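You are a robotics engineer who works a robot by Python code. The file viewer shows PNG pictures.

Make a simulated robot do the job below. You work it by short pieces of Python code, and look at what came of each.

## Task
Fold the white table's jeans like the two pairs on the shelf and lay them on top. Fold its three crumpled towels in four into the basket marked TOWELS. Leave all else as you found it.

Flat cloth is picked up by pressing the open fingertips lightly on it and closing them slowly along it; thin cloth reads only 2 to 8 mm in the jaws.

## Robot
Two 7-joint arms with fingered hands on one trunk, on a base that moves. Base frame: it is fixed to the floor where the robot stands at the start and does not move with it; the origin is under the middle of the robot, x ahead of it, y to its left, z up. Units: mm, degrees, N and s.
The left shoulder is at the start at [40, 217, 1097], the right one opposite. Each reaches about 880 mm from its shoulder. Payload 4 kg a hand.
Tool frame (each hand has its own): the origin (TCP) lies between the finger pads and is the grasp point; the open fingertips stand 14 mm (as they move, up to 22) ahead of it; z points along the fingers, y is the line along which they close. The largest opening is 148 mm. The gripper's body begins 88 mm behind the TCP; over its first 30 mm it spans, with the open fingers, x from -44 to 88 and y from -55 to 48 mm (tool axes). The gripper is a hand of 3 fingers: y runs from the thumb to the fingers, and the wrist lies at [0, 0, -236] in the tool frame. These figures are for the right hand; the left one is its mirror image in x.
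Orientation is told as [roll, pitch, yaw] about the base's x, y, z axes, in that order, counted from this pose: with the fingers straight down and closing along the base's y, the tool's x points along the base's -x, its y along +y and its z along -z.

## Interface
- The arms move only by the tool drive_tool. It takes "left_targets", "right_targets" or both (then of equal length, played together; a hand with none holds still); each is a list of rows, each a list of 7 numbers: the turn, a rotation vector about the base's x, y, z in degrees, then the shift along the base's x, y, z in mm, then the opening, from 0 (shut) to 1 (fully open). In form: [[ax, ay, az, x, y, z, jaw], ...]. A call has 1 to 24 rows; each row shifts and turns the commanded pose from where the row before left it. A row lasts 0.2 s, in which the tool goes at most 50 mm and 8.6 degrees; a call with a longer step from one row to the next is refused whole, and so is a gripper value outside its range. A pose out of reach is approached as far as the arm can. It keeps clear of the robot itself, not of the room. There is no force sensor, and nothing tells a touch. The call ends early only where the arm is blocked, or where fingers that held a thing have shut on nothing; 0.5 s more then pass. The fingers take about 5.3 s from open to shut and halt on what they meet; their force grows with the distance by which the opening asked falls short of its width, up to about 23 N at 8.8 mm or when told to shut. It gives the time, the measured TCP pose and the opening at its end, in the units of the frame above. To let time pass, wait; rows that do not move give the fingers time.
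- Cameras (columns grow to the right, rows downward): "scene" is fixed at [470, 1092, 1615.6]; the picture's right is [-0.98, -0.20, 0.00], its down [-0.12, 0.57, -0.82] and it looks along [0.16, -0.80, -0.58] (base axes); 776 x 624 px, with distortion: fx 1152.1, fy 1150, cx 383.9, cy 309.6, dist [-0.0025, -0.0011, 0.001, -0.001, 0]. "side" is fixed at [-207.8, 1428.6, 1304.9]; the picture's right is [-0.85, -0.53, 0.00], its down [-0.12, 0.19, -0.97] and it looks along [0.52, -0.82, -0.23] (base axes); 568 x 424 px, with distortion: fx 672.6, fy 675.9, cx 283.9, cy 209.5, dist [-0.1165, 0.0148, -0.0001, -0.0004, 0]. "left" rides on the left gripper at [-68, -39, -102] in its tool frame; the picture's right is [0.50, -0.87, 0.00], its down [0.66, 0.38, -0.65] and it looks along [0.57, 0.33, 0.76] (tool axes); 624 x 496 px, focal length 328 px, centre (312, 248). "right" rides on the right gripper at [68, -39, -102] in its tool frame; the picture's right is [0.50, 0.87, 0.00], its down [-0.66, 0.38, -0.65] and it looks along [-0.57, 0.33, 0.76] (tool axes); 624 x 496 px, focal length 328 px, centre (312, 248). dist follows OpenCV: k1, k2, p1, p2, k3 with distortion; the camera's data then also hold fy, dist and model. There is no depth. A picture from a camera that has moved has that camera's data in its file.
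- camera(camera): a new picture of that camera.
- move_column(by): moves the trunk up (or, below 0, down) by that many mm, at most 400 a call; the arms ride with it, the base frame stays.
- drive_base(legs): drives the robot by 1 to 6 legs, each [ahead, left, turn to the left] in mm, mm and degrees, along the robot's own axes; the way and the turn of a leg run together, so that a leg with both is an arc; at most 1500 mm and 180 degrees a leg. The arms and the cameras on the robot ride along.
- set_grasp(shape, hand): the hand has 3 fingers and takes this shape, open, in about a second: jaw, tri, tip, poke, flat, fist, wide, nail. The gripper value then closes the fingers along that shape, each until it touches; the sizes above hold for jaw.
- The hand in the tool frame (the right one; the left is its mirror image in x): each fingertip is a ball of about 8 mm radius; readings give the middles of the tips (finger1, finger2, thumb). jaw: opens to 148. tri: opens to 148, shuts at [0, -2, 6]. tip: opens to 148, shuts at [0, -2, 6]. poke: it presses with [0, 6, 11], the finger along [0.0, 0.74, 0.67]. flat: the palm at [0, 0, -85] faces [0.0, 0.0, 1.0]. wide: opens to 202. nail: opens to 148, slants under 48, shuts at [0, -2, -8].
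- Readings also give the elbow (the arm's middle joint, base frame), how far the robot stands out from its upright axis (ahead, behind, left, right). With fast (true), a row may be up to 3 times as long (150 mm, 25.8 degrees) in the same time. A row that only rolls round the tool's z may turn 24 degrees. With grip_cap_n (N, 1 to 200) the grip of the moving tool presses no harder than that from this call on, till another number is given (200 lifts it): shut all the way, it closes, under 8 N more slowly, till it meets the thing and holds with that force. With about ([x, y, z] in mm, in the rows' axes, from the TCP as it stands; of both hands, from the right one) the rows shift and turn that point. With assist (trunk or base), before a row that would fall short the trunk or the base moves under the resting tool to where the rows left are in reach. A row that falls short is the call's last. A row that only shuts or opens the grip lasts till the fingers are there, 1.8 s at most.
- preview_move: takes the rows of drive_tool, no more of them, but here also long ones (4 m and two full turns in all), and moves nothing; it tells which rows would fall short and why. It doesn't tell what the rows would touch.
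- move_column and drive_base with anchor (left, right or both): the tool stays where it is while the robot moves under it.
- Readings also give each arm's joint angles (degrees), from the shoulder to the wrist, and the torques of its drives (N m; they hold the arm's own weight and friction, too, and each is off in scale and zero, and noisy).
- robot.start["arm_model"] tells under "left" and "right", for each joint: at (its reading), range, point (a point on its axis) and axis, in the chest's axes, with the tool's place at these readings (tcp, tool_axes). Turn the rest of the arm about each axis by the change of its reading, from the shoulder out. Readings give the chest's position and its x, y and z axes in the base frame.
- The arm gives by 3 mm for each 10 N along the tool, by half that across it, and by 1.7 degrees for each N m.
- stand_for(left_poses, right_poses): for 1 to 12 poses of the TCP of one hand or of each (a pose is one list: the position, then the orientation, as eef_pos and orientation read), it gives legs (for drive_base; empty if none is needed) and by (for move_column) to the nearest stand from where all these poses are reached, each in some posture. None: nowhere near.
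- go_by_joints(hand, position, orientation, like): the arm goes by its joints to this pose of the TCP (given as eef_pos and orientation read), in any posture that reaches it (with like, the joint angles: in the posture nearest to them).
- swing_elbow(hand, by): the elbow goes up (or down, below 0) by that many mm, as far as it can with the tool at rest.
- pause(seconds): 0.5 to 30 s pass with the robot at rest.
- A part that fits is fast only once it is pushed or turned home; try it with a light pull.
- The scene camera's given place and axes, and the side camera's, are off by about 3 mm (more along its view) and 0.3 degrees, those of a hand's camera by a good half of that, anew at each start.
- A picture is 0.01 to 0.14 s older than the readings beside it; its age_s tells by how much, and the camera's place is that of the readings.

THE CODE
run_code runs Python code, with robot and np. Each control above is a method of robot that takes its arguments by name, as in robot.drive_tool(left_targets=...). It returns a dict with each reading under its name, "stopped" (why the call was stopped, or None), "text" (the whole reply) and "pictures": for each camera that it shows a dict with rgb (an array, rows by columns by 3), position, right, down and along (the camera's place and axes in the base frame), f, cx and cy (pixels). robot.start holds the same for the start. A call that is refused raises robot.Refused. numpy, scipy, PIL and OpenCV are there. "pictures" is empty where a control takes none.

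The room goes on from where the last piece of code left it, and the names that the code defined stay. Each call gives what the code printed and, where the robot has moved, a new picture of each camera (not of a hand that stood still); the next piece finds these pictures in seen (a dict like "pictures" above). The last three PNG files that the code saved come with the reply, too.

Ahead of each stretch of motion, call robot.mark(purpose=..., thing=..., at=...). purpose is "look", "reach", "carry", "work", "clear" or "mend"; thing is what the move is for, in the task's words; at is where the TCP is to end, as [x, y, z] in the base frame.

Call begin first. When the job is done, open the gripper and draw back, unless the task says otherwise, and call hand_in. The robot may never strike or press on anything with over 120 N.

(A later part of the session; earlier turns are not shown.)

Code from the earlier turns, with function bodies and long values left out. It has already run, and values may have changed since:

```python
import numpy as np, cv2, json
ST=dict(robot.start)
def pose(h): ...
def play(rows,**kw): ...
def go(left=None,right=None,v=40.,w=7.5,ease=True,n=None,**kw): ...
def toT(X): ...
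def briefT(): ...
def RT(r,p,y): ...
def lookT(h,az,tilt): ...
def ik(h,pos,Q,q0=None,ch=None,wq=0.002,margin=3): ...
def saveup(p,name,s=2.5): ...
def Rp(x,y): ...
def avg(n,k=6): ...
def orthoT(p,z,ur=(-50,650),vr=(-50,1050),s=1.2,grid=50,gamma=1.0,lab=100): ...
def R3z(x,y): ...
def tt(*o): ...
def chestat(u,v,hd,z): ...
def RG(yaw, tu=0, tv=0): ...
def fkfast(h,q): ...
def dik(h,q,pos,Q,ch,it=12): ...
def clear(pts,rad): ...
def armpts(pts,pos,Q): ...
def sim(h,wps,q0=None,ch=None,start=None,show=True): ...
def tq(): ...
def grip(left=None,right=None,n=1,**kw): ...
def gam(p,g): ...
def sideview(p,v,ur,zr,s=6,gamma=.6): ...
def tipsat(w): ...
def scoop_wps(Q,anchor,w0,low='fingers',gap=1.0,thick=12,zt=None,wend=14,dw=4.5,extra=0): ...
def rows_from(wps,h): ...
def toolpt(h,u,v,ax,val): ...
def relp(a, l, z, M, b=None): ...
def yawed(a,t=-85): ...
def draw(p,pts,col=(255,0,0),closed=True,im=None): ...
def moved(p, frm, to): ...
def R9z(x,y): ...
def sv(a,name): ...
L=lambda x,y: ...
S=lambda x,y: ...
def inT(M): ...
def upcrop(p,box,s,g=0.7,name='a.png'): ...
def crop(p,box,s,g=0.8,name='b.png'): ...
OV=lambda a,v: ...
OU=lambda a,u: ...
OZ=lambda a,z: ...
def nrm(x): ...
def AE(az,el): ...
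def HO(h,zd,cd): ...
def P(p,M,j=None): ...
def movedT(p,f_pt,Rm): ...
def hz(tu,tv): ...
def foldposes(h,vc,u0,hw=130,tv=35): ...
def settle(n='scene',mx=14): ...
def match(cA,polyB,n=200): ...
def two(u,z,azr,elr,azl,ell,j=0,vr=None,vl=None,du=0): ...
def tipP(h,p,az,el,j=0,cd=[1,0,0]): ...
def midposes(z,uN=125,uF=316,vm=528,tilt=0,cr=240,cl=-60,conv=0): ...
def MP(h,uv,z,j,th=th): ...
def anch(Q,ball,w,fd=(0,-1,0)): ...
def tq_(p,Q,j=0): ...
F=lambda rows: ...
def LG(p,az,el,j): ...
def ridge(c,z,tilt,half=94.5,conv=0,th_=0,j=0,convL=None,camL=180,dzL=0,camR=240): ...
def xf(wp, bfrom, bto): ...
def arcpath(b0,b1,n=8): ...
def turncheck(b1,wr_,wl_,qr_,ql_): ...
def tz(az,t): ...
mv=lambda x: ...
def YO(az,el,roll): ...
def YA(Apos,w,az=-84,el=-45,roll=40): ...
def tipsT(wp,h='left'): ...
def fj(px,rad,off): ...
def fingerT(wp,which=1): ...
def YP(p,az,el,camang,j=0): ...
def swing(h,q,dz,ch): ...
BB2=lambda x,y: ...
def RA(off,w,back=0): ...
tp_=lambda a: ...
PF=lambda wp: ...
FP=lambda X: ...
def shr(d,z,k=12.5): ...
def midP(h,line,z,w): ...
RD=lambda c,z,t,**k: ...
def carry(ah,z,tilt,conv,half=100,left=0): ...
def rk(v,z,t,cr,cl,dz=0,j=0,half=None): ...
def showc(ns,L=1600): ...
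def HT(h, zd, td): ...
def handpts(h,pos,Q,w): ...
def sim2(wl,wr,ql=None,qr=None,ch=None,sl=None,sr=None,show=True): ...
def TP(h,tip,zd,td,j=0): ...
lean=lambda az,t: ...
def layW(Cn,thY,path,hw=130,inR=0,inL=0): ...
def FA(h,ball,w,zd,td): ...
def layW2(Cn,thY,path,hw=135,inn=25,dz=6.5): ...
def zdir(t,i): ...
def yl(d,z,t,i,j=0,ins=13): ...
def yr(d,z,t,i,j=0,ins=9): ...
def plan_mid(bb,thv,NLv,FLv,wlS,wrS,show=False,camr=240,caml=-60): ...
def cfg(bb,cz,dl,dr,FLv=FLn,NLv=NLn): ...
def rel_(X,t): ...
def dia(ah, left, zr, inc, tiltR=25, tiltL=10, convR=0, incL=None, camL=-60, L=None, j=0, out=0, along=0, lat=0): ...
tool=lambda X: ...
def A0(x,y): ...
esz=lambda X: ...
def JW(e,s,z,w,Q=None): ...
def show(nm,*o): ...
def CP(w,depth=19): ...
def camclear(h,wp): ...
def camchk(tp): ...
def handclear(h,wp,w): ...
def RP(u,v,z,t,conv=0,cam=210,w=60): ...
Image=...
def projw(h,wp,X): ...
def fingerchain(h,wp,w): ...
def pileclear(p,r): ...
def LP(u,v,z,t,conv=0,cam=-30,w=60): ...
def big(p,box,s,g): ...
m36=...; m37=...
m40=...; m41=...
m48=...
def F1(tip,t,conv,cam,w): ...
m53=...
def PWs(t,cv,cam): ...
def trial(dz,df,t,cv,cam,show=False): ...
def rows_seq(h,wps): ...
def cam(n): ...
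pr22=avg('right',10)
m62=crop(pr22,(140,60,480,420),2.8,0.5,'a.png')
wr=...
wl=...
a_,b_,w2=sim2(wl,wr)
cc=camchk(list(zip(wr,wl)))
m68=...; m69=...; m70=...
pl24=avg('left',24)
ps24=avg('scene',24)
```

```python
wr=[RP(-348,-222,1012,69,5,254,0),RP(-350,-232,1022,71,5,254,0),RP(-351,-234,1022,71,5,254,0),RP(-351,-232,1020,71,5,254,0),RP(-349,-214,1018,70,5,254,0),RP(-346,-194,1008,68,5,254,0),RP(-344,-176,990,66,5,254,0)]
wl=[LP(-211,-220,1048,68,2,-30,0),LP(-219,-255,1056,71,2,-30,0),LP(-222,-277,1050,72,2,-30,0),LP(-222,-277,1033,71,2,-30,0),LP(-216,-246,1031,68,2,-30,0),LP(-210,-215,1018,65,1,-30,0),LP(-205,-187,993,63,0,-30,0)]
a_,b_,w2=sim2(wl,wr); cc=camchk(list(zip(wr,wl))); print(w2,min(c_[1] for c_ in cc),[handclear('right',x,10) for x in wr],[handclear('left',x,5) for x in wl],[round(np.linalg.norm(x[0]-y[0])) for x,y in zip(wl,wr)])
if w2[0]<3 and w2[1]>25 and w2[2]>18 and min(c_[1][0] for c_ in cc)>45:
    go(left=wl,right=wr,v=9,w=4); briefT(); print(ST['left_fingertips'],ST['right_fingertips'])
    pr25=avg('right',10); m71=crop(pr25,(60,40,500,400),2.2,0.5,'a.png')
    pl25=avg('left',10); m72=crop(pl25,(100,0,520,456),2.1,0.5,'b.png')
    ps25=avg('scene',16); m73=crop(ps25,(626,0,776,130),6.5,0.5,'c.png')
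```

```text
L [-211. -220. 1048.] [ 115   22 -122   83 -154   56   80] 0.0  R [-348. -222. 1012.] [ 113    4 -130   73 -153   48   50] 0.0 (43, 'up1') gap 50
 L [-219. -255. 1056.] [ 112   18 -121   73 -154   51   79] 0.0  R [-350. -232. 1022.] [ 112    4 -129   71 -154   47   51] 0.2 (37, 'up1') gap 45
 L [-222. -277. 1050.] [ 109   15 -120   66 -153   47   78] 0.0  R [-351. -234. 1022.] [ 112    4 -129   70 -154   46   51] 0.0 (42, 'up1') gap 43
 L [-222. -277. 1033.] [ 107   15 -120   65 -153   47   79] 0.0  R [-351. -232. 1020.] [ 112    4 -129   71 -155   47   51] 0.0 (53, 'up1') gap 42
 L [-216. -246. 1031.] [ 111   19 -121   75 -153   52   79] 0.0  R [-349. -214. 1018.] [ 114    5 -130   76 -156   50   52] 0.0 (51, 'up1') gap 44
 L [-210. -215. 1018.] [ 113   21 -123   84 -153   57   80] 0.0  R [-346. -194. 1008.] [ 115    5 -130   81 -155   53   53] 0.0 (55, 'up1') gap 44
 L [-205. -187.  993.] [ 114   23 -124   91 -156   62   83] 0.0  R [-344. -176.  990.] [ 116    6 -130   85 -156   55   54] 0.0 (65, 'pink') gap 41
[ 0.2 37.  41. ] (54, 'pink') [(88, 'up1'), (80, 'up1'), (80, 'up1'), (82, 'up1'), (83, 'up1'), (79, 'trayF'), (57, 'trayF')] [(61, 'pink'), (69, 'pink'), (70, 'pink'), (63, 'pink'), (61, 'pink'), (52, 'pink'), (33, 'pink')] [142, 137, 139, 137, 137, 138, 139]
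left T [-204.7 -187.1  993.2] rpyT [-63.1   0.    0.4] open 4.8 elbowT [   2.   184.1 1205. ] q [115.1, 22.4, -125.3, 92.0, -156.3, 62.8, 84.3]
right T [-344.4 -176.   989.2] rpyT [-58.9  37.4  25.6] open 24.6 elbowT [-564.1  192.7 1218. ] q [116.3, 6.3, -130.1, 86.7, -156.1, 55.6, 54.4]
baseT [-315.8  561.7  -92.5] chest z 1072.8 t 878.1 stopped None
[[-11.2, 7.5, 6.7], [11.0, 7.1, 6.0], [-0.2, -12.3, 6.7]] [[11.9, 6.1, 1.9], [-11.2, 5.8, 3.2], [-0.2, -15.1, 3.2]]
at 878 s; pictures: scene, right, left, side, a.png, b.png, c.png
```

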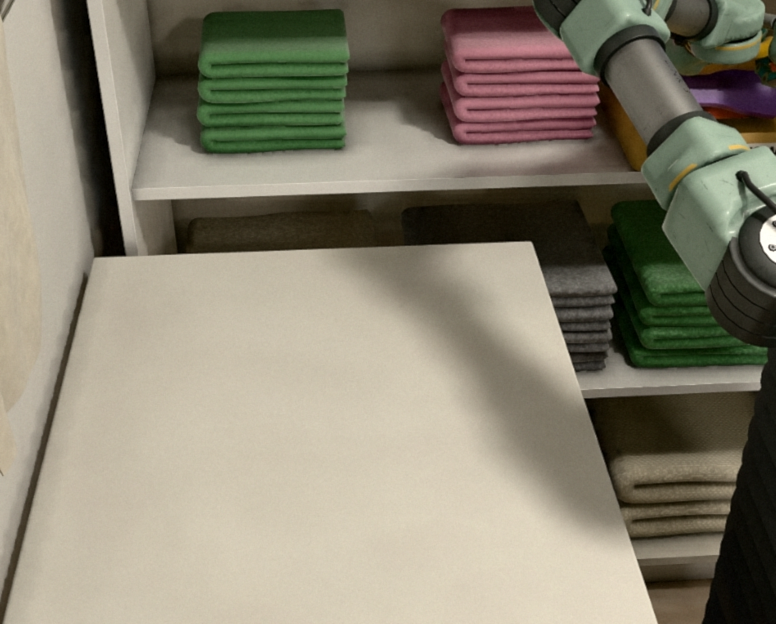

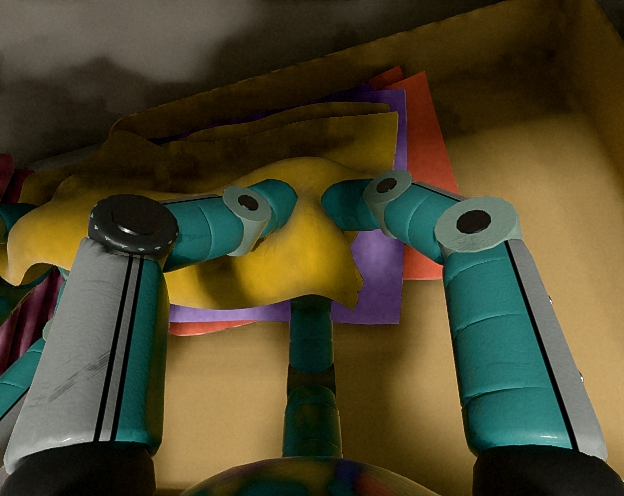

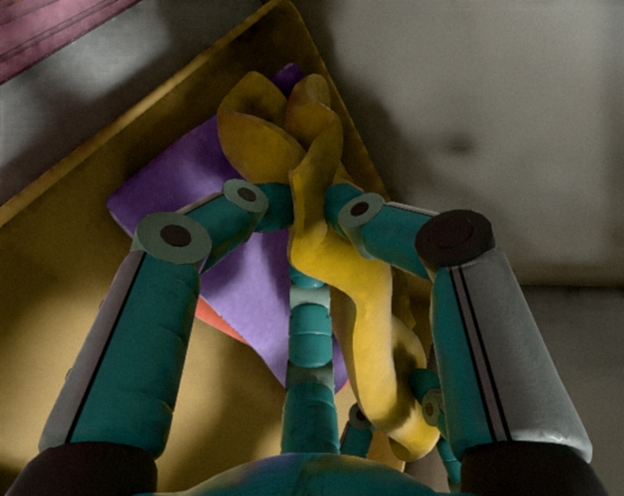

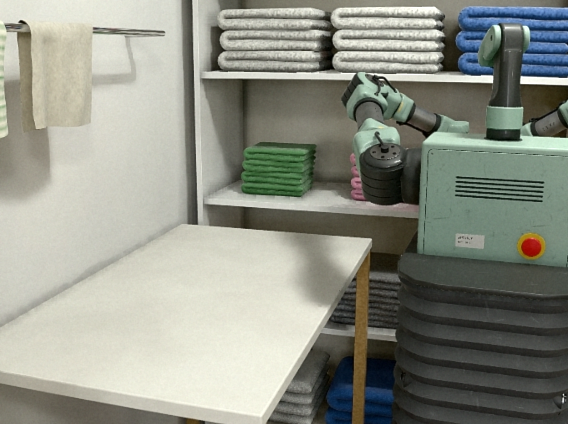

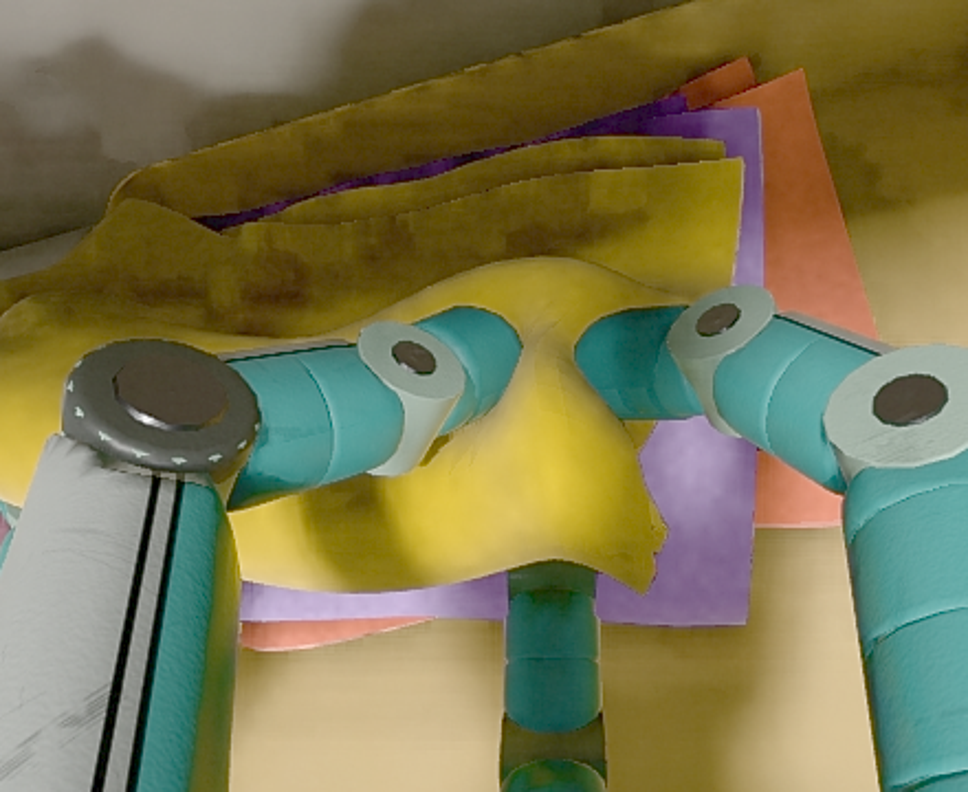

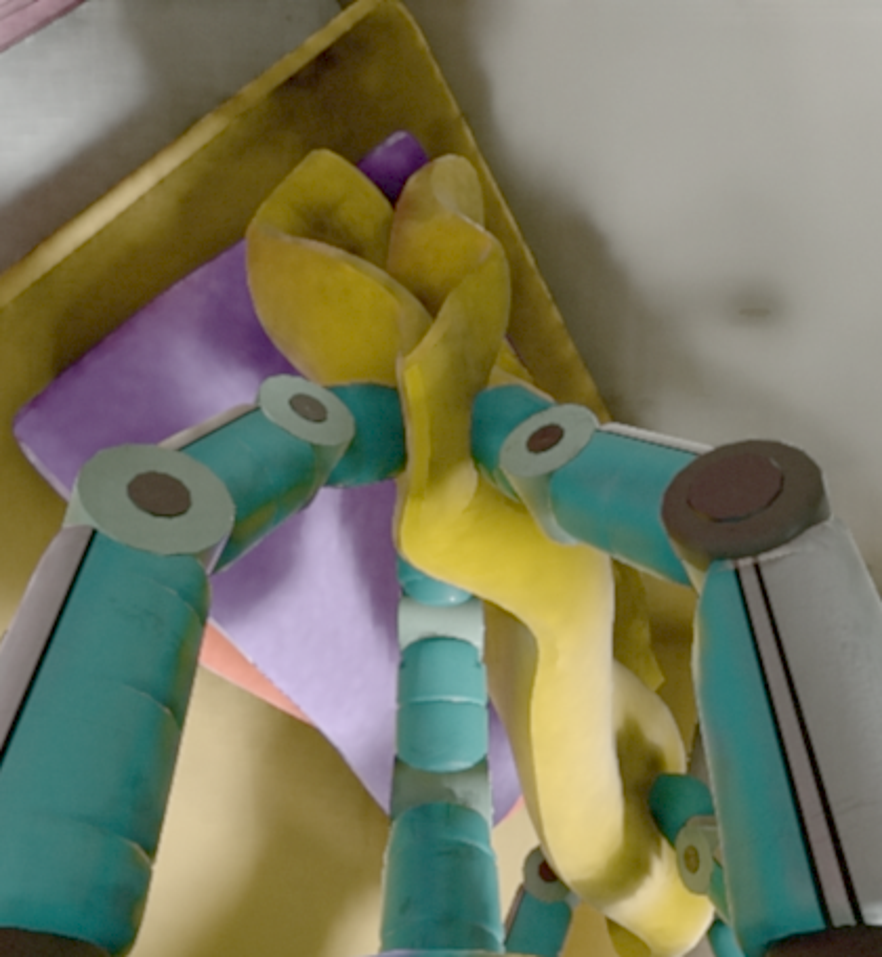

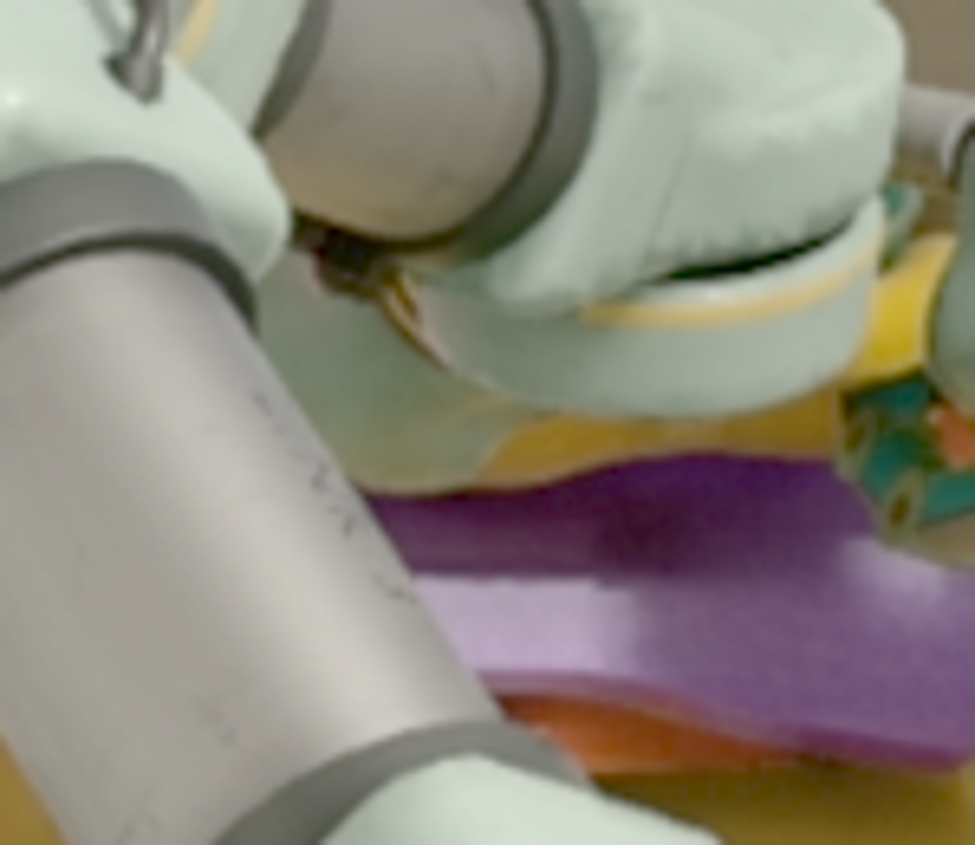

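```python
print('low L',[OZ(m72(320,152),z).tolist() for z in (935,945)],'top L',tt(m72(455,158),m71(130,200)))
print('top R',tt(m71(742,160),m72(662,683)),'second',[OZ(m71(724,143),z).tolist() for z in (950,960)])
wr=[RP(-343,-166,968,63,5,255,0),RP(-342,-162,950,61,5,256,0),RP(-342,-161,941,60,5,256,0)]
wl=[LP(-202,-174,968,61,-1,-30,0),LP(-200,-167,949,59,-3,-30,0),LP(-199,-165,939,58,-3,-30,0)]
a_,b_,w2=sim2(wl,wr); cc=camchk(list(zip(wr,wl))); print(w2,min(c_[1] for c_ in cc),[handclear('right',x,10) for x in wr],[handclear('left',x,5) for x in wl])
if w2[0]<3 and w2[1]>20 and w2[2]>15 and min(c_[1][0] for c_ in cc)>35:
    go(left=wl,right=wr,v=8,w=4); briefT()
    pr26=avg('right',10); m74=crop(pr26,(60,0,500,360),2.2,0.5,'a.png')
    pl26=avg('left',10); m75=crop(pl26,(140,0,560,456),2.1,0.5,'b.png')
```

```text
low L [[-159.0, -271.0, 935.0], [-157.0, -260.0, 945.0]] top L (array([-182.6, -307.2,  951.1]), [2.5, 2.5])
top R (array([-385.5, -249.1,  960.9]), [1.2, 1.2]) second [[-383.0, -269.0, 950.0], [-382.0, -258.0, 960.0]]
 L [-202. -174.  968.] [ 113   22 -126   93 -157   64   85] 0.0  R [-343. -166.  968.] [ 115    6 -131   87 -154   55   53] 0.2 (57, 'trayF') gap 38
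 L [-200. -167.  949.] [ 113   21 -127   94 -156   66   85] 0.0  R [-342. -162.  950.] [ 114    5 -131   87 -153   54   52] 0.0 (43, 'trayF') gap 31
 L [-199. -165.  939.] [ 112   21 -127   94 -156   66   85] 0.1  R [-342. -161.  941.] [ 113    5 -131   86 -152   54   52] 0.1 (36, 'trayF') gap 32
[ 0.2 36.  30.6] (39, 'pink') [(37, 'trayF'), (22, 'trayF'), (15, 'trayF')] [(20, 'pink'), (19, 'pink'), (18, 'pink')]
left T [-199.2 -164.4  939.1] rpyT [-58.2  -1.6   2.5] open 5.1 elbowT [  -2.8  178.1 1192. ] q [112.7, 21.4, -128.0, 95.2, -156.5, 66.5, 86.3]
right T [-341.3 -160.9  942.5] rpyT [-52.3  36.4  30.7] open 24.3 elbowT [-559.6  186.3 1205. ] q [114.0, 5.5, -131.7, 87.8, -153.7, 54.3, 53.7]
baseT [-315.8  561.7  -92.5] chest z 1074.0 t 880.4 stopped None
at 881 s; pictures: scene, right, left, side, a.png, b.png
```

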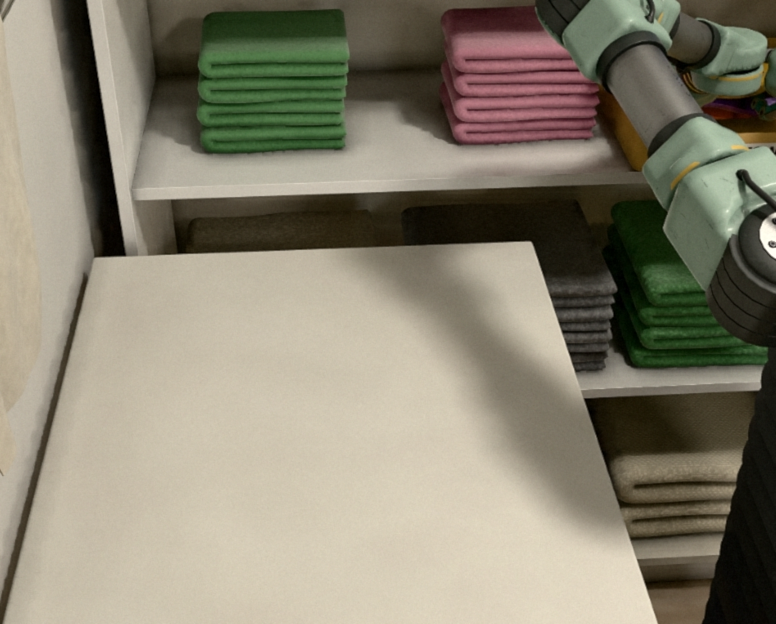

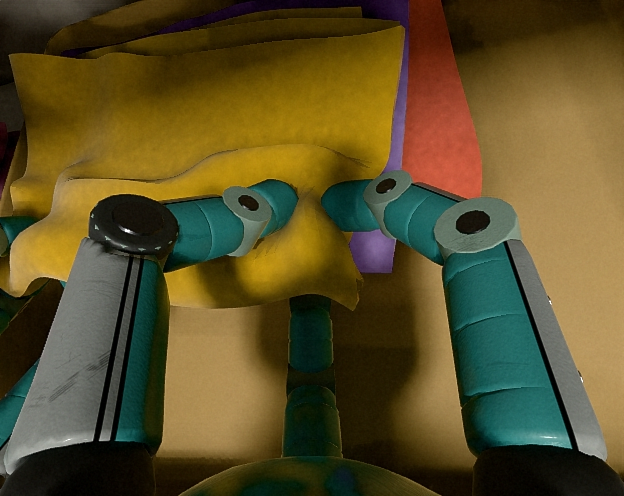

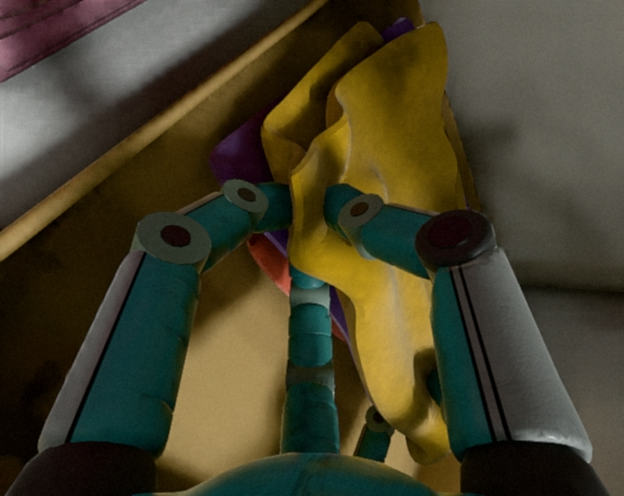

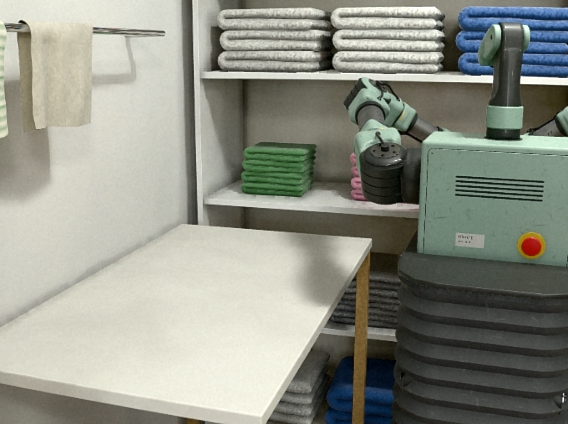

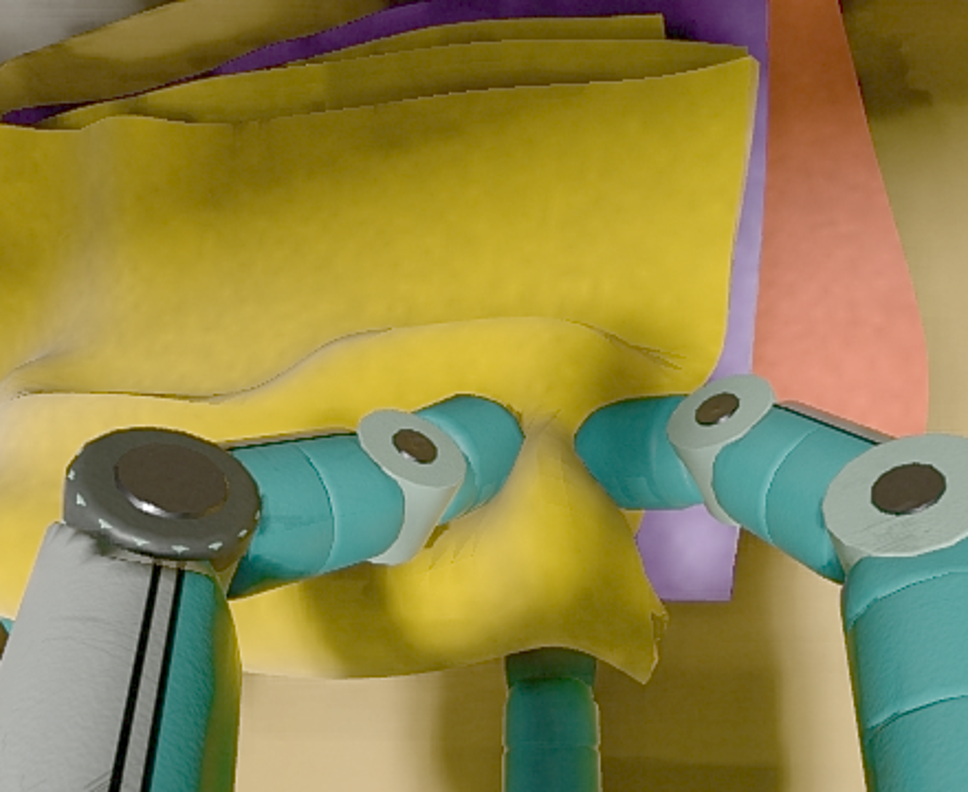

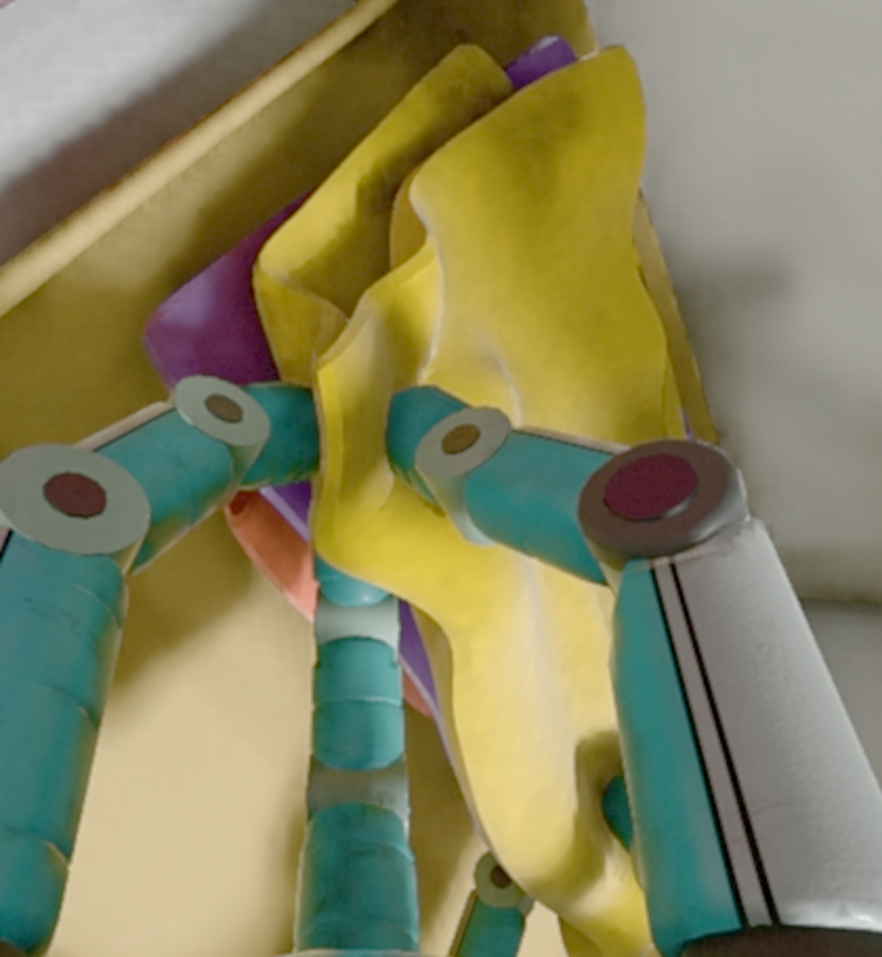

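```python
pR=pose('right'); pL=pose('left')
tip=toT(pR[0]+pR[1]@np.array([-11.2,5.8,3.2])); print(tip)
endR=F1(tip+np.array([0,2,-1.]),60,5,256,56)
seqR=[(pR[0]+(endR[0]-pR[0])*np.clip((i-3)/7,0,1),pR[1],58/148) for i in range(1,13)]
endL=LP(-198,-163,942,58,-3,-30,48)
seqL=[(pL[0]+(endL[0]-pL[0])*np.clip((i-2)/7,0,1),pL[1],48/148) for i in range(1,13)]
wr=[F1(tip+np.array([-3,18,-4.]),55,5,254,58),F1(tip+np.array([-8,42,-2.]),51,5,251,58),F1(tip+np.array([-22,62,28.]),50,5,246,58),RP(-388,-70,1020,50,6,238,64)]
wl=[LP(-198,-146,940,55,-3,-30,48),LP(-198,-122,945,52,-2,-30,50),LP(-198,-102,975,51,0,-30,54),LP(-197,-66,1015,50,3,-30,64)]
a_,b_,w2=sim2([seqL[-1]]+wl,[seqR[-1]]+wr); cc=camchk(list(zip([seqR[-1]]+wr,[seqL[-1]]+wl)))
hc=[handclear('right',x,58) for x in [seqR[-1]]+wr]+[handclear('left',x,50) for x in [seqL[-1]]+wl]; print(w2,min(c_[1] for c_ in cc),hc)
okk=w2[0]<3 and w2[1]>20 and w2[2]>10 and min(c_[1][0] for c_ in cc)>35 and min(h_[0] for h_ in hc)>3
print(okk)
if okk:
    robot.mark(purpose='clear',thing='yellow towel',at=list(map(float,wr[-1][0])))
    play({'right':rows_seq('right',seqR),'left':rows_seq('left',seqL)}); briefT(); print(ST['left_fingertips'],ST['right_fingertips'])
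    if ST['left_opening']>40 and ST['right_opening']>48:
        go(left=wl,right=wr,v=11,w=4); briefT()
    pr27=avg('right',10); m76=crop(pr27,(100,0,500,320),2.4,0.55,'a.png')
    pl27=avg('left',10); m77=crop(pl27,(180,0,540,420),2.4,0.55,'b.png')
    ps27=avg('scene',12); m78=crop(ps27,(616,0,776,140),6,0.6,'c.png')
```

```text
[-337.4 -157.5  930.6]
 L [-198. -163.  942.] [ 112   22 -128   94 -156   66   86] 0.1  R [-347. -168.  962.] [ 115    6 -131   85 -149   51   50] 0.0 (40, 'trayF') gap 39
 L [-198. -146.  940.] [ 114   22 -128   97 -152   67   84] 0.0  R [-351. -156.  959.] [ 117    6 -131   85 -139   49   46] 0.0 (44, 'trayF') gap 43
 L [-198. -122.  945.] [ 117   24 -127  101 -148   67   82] 0.0  R [-358. -134.  959.] [ 119    8 -130   89 -133   50   45] 0.0 (55, 'trayF') gap 54
 L [-198. -102.  975.] [ 121   26 -126  106 -144   67   80] 0.0  R [-375. -114.  987.] [ 123   12 -129   94 -130   52   46] 0.0 (72, 'trayF') gap 66
 L [-197.  -66. 1015.] [ 127   30 -124  112 -138   67   77] 0.0  R [-388.  -70. 1020.] [ 128   18 -126  105 -131   57   54] 0.0 (89, 'up1') gap 85
[ 0.1 40.  38.6] (39, 'pink') [(34, 'trayF'), (22, 'trayF'), (13, 'trayF'), (34, 'trayF'), (65, 'trayF'), (6, 'trayL'), (6, 'trayL'), (9, 'trayL'), (36, 'trayL'), (70, 'trayF')]
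True
left T [-198.1 -164.   941.7] rpyT [-58.1  -1.6   2.5] open 50.6 elbowT [  -1.6  178.8 1194. ] q [113.1, 21.6, -127.9, 95.4, -156.1, 66.6, 85.9]
right T [-346.2 -168.8  962.1] rpyT [-52.2  36.4  30.9] open 57.9 elbowT [-563.6  190.5 1215. ] q [115.5, 6.2, -131.0, 86.1, -149.6, 52.1, 50.3]
baseT [-315.8  561.7  -92.5] chest z 1074.0 t 883.7 stopped None
[[-28.9, 17.2, 5.1], [27.6, 17.3, 6.0], [0.1, -32.2, 5.6]] [[31.7, 18.1, 6.7], [-32.1, 18.8, 5.7], [0.1, -36.6, 5.8]]
left T [-196.5  -65.6 1015.5] rpyT [-49.8   1.9  -2.3] open 64.0 elbowT [  54.4  235.  1259. ] q [127.3, 30.9, -123.2, 113.0, -138.0, 68.7, 76.1]
right T [-388.4  -69.5 1019.9] rpyT [-47.6  17.9  23.3] open 62.7 elbowT [-636.4  242.7 1281. ] q [128.3, 18.4, -124.9, 105.7, -131.4, 58.4, 53.3]
baseT [-315.8  561.7  -92.5] chest z 1073.5 t 886.9 stopped None
at 887 s; pictures: scene, right, left, side, a.png, b.png, c.png
```

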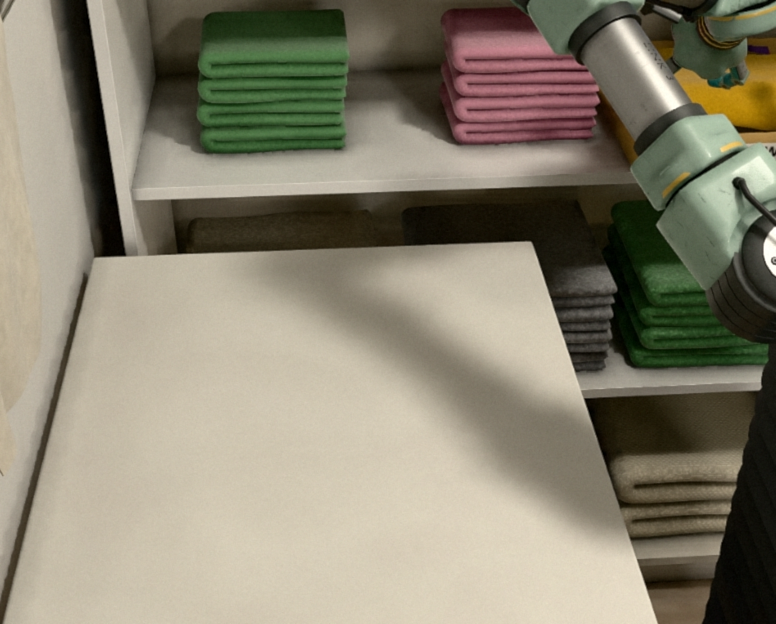

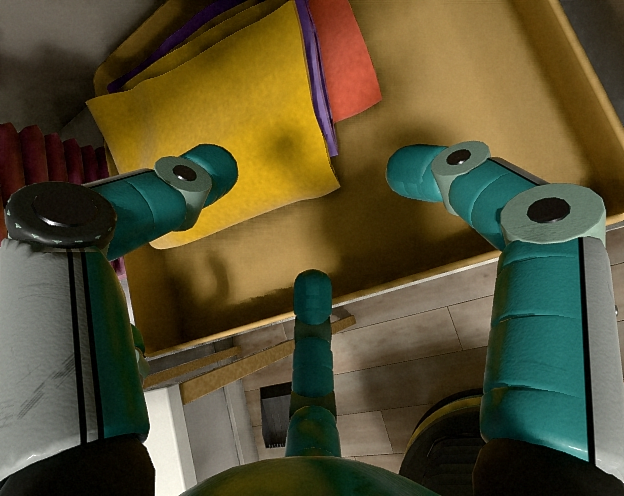

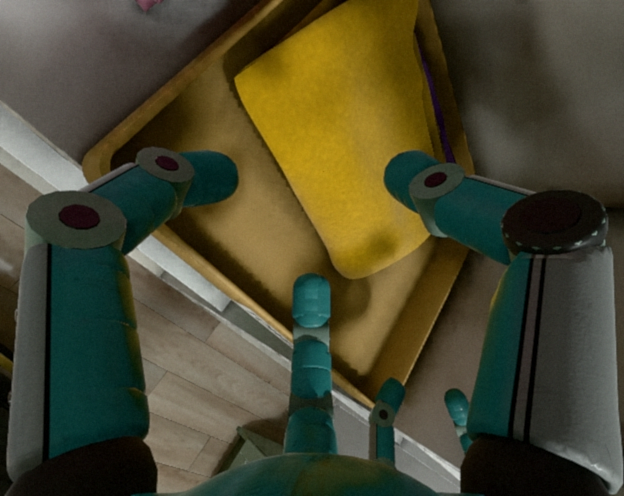

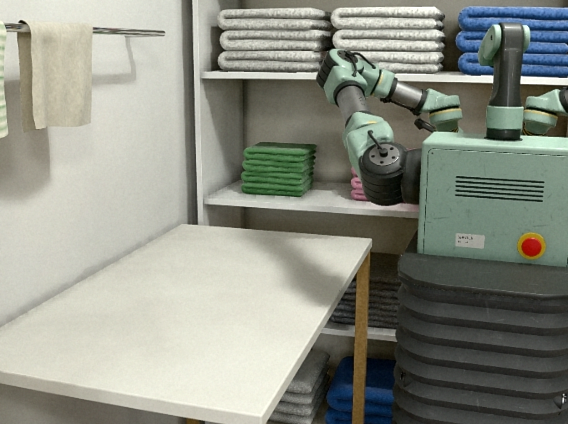

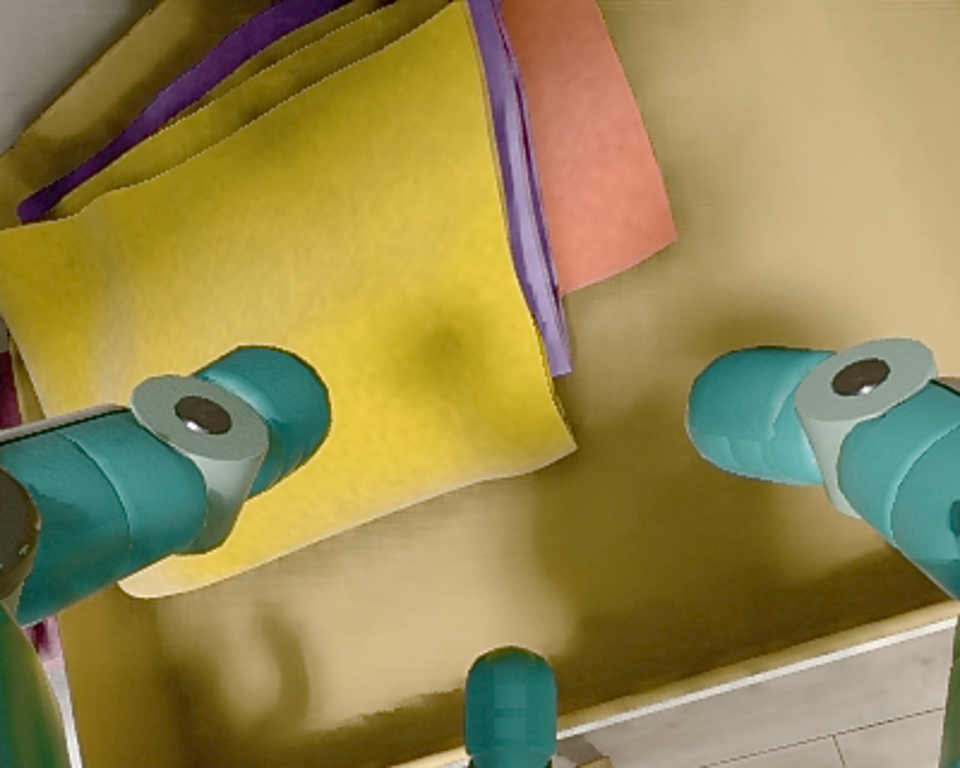

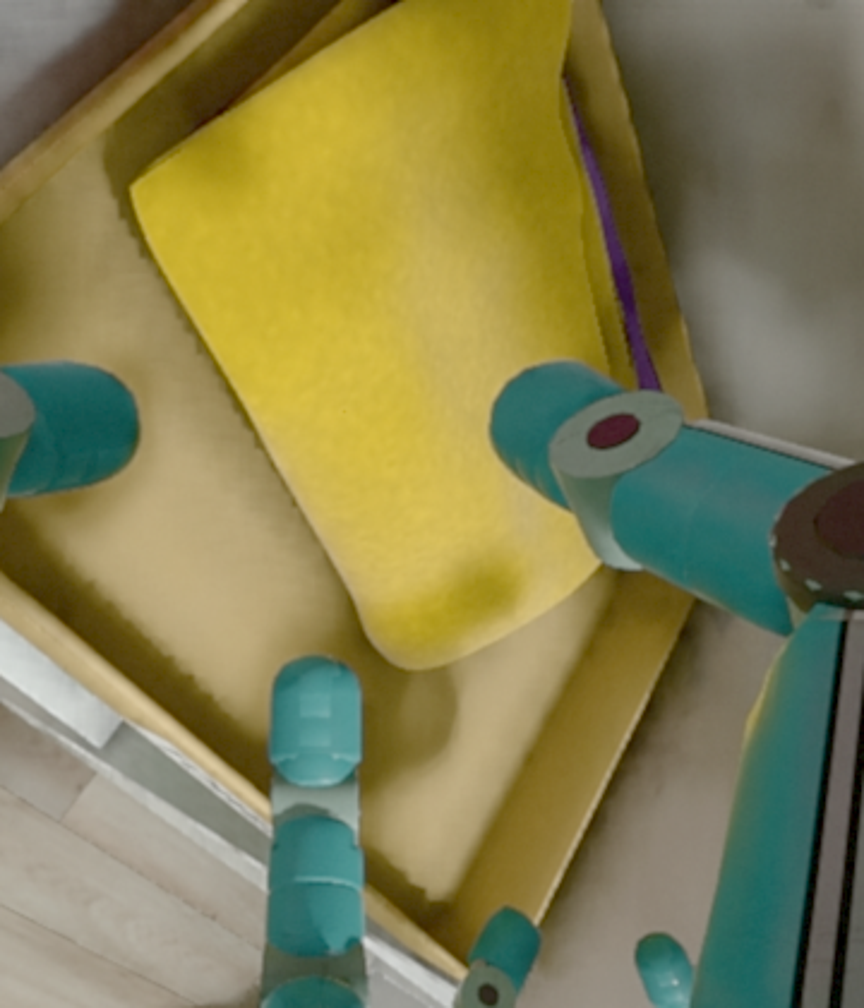

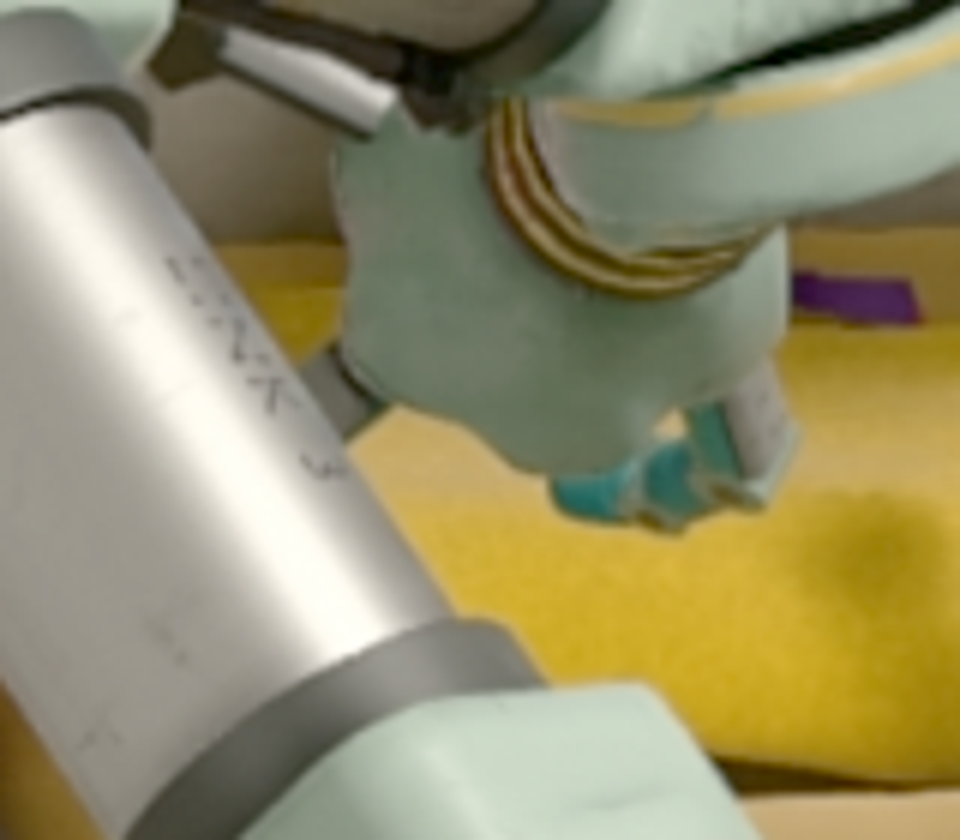

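```python
print('FL',tt(m77(132,188),m76(125,590)))
print('FR',tt(m76(575,452),m77(390,660)))
Bf=m77
for c in [(200,588),(300,548),(400,510),(500,478)]:
    print('lip',c,match(m76(*c),[(132,188),(180,300),(240,420),(300,510),(345,580),(370,645)]))
for c in [(540,360),(505,270),(490,130),(470,10)]:
    print('R edge',c,match(m76(*c),[(385,655),(420,668),(500,635),(600,570),(680,520)]))
for c in [(5,230),(130,187),(270,110),(400,40)]:
    print('far edge',c,match(m76(*c),[(572,-20),(560,80),(580,200),(590,290),(608,370),(640,480)]))
wr=[RP(-408,5,1058,62,7,228,74)]; wl=[LP(-192,5,1058,62,7,-30,74)]
a_,b_,w2=sim2(wl,wr); cc=camchk(list(zip(wr,wl))); print(w2,cc,handclear('right',wr[0],74),handclear('left',wl[0],74))
```

```text
FL (array([-158. , -147.4,  905.2]), [1.9, 1.9])
FR (array([-363.1, -127.8,  888.5]), [0.0, 0.0])
lip (200, 588) (array([-198.2, -135.9,  903.6]), [0.0, 0.0])
lip (300, 548) (array([-238. , -140.6,  885.3]), [0.0, 0.0])
lip (400, 510) (array([-290.3, -136. ,  887.9]), [0.0, 0.0])
lip (500, 478) (array([-332.1, -132.1,  884.4]), [0.1, 0.1])
R edge (540, 360) (array([-370.4, -148.7,  918.1]), [0.1, 0.1])
R edge (505, 270) (array([-373.3, -171.1,  933. ]), [0.4, 0.4])
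R edge (490, 130) (array([-384.7, -205.8,  943.3]), [0.0, 0.0])
R edge (470, 10) (array([-392.5, -232.8,  953.1]), [0.3, 0.3])
far edge (5, 230) (array([-195. , -279.5,  958.9]), [0.1, 0.1])
far edge (130, 187) (array([-253.5, -266.7,  950.1]), [0.0, 0.0])
far edge (270, 110) (array([-315.1, -261.6,  943.4]), [0.0, 0.0])
far edge (400, 40) (array([-368.4, -245.6,  949.6]), [1.0, 1.0])
 L [-192.    5. 1058.] [ 134   37 -124  134 -158   78   89] 0.0  R [-408.    5. 1058.] [ 134   25 -124  128 -156   74   78] 0.0 (111, 'panel') gap 96
[  0.  111.   95.8] [('r', (90, 'panel')), ('l', (124, 'up1'))] (76, 'panel') (100, 'up1')
at 887 s; pictures: none, as the robot has not moved
```

```python
if w2[0]<3 and w2[1]>30 and min(c_[1][0] for c_ in cc)>45:
    robot.mark(purpose='clear',thing='basket marked TOWELS',at=list(map(float,wr[0][0])))
    go(left=wl,right=wr,v=18,w=5); briefT()
pr28=avg('right',10); m79=crop(pr28,(100,0,560,320),2.2,0.6,'a.png')
pl28=avg('left',10); m80=crop(pl28,(100,0,500,380),2.4,0.6,'b.png')
s0=robot.start['pictures']['side']; pd_=avg('side',6); sc0=robot.start['pictures']['scene']; sc1=avg('scene',6)
im=Image.new('RGB',(1552,624)); im.paste(Image.fromarray(np.asarray(sc0['rgb'])),(0,0)); im.paste(Image.fromarray(sc1['rgb']),(776,0)); im.save('c.png')
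```

```text
left T [-192.1    4.8 1057.8] rpyT [-62.5   3.   -6.5] open 73.9 elbowT [  87.5  272.5 1280. ] q [134.9, 36.6, -124.8, 134.5, -158.4, 78.4, 89.5]
right T [-408.1    4.6 1057.9] rpyT [-61.4  12.3  14.8] open 73.3 elbowT [-677.8  276.9 1300. ] q [134.1, 25.4, -123.4, 129.0, -155.6, 74.5, 77.5]
baseT [-315.8  561.7  -92.5] chest z 1073.9 t 888.8 stopped None
at 889 s; pictures: scene, right, left, side, a.png, b.png, c.png
```

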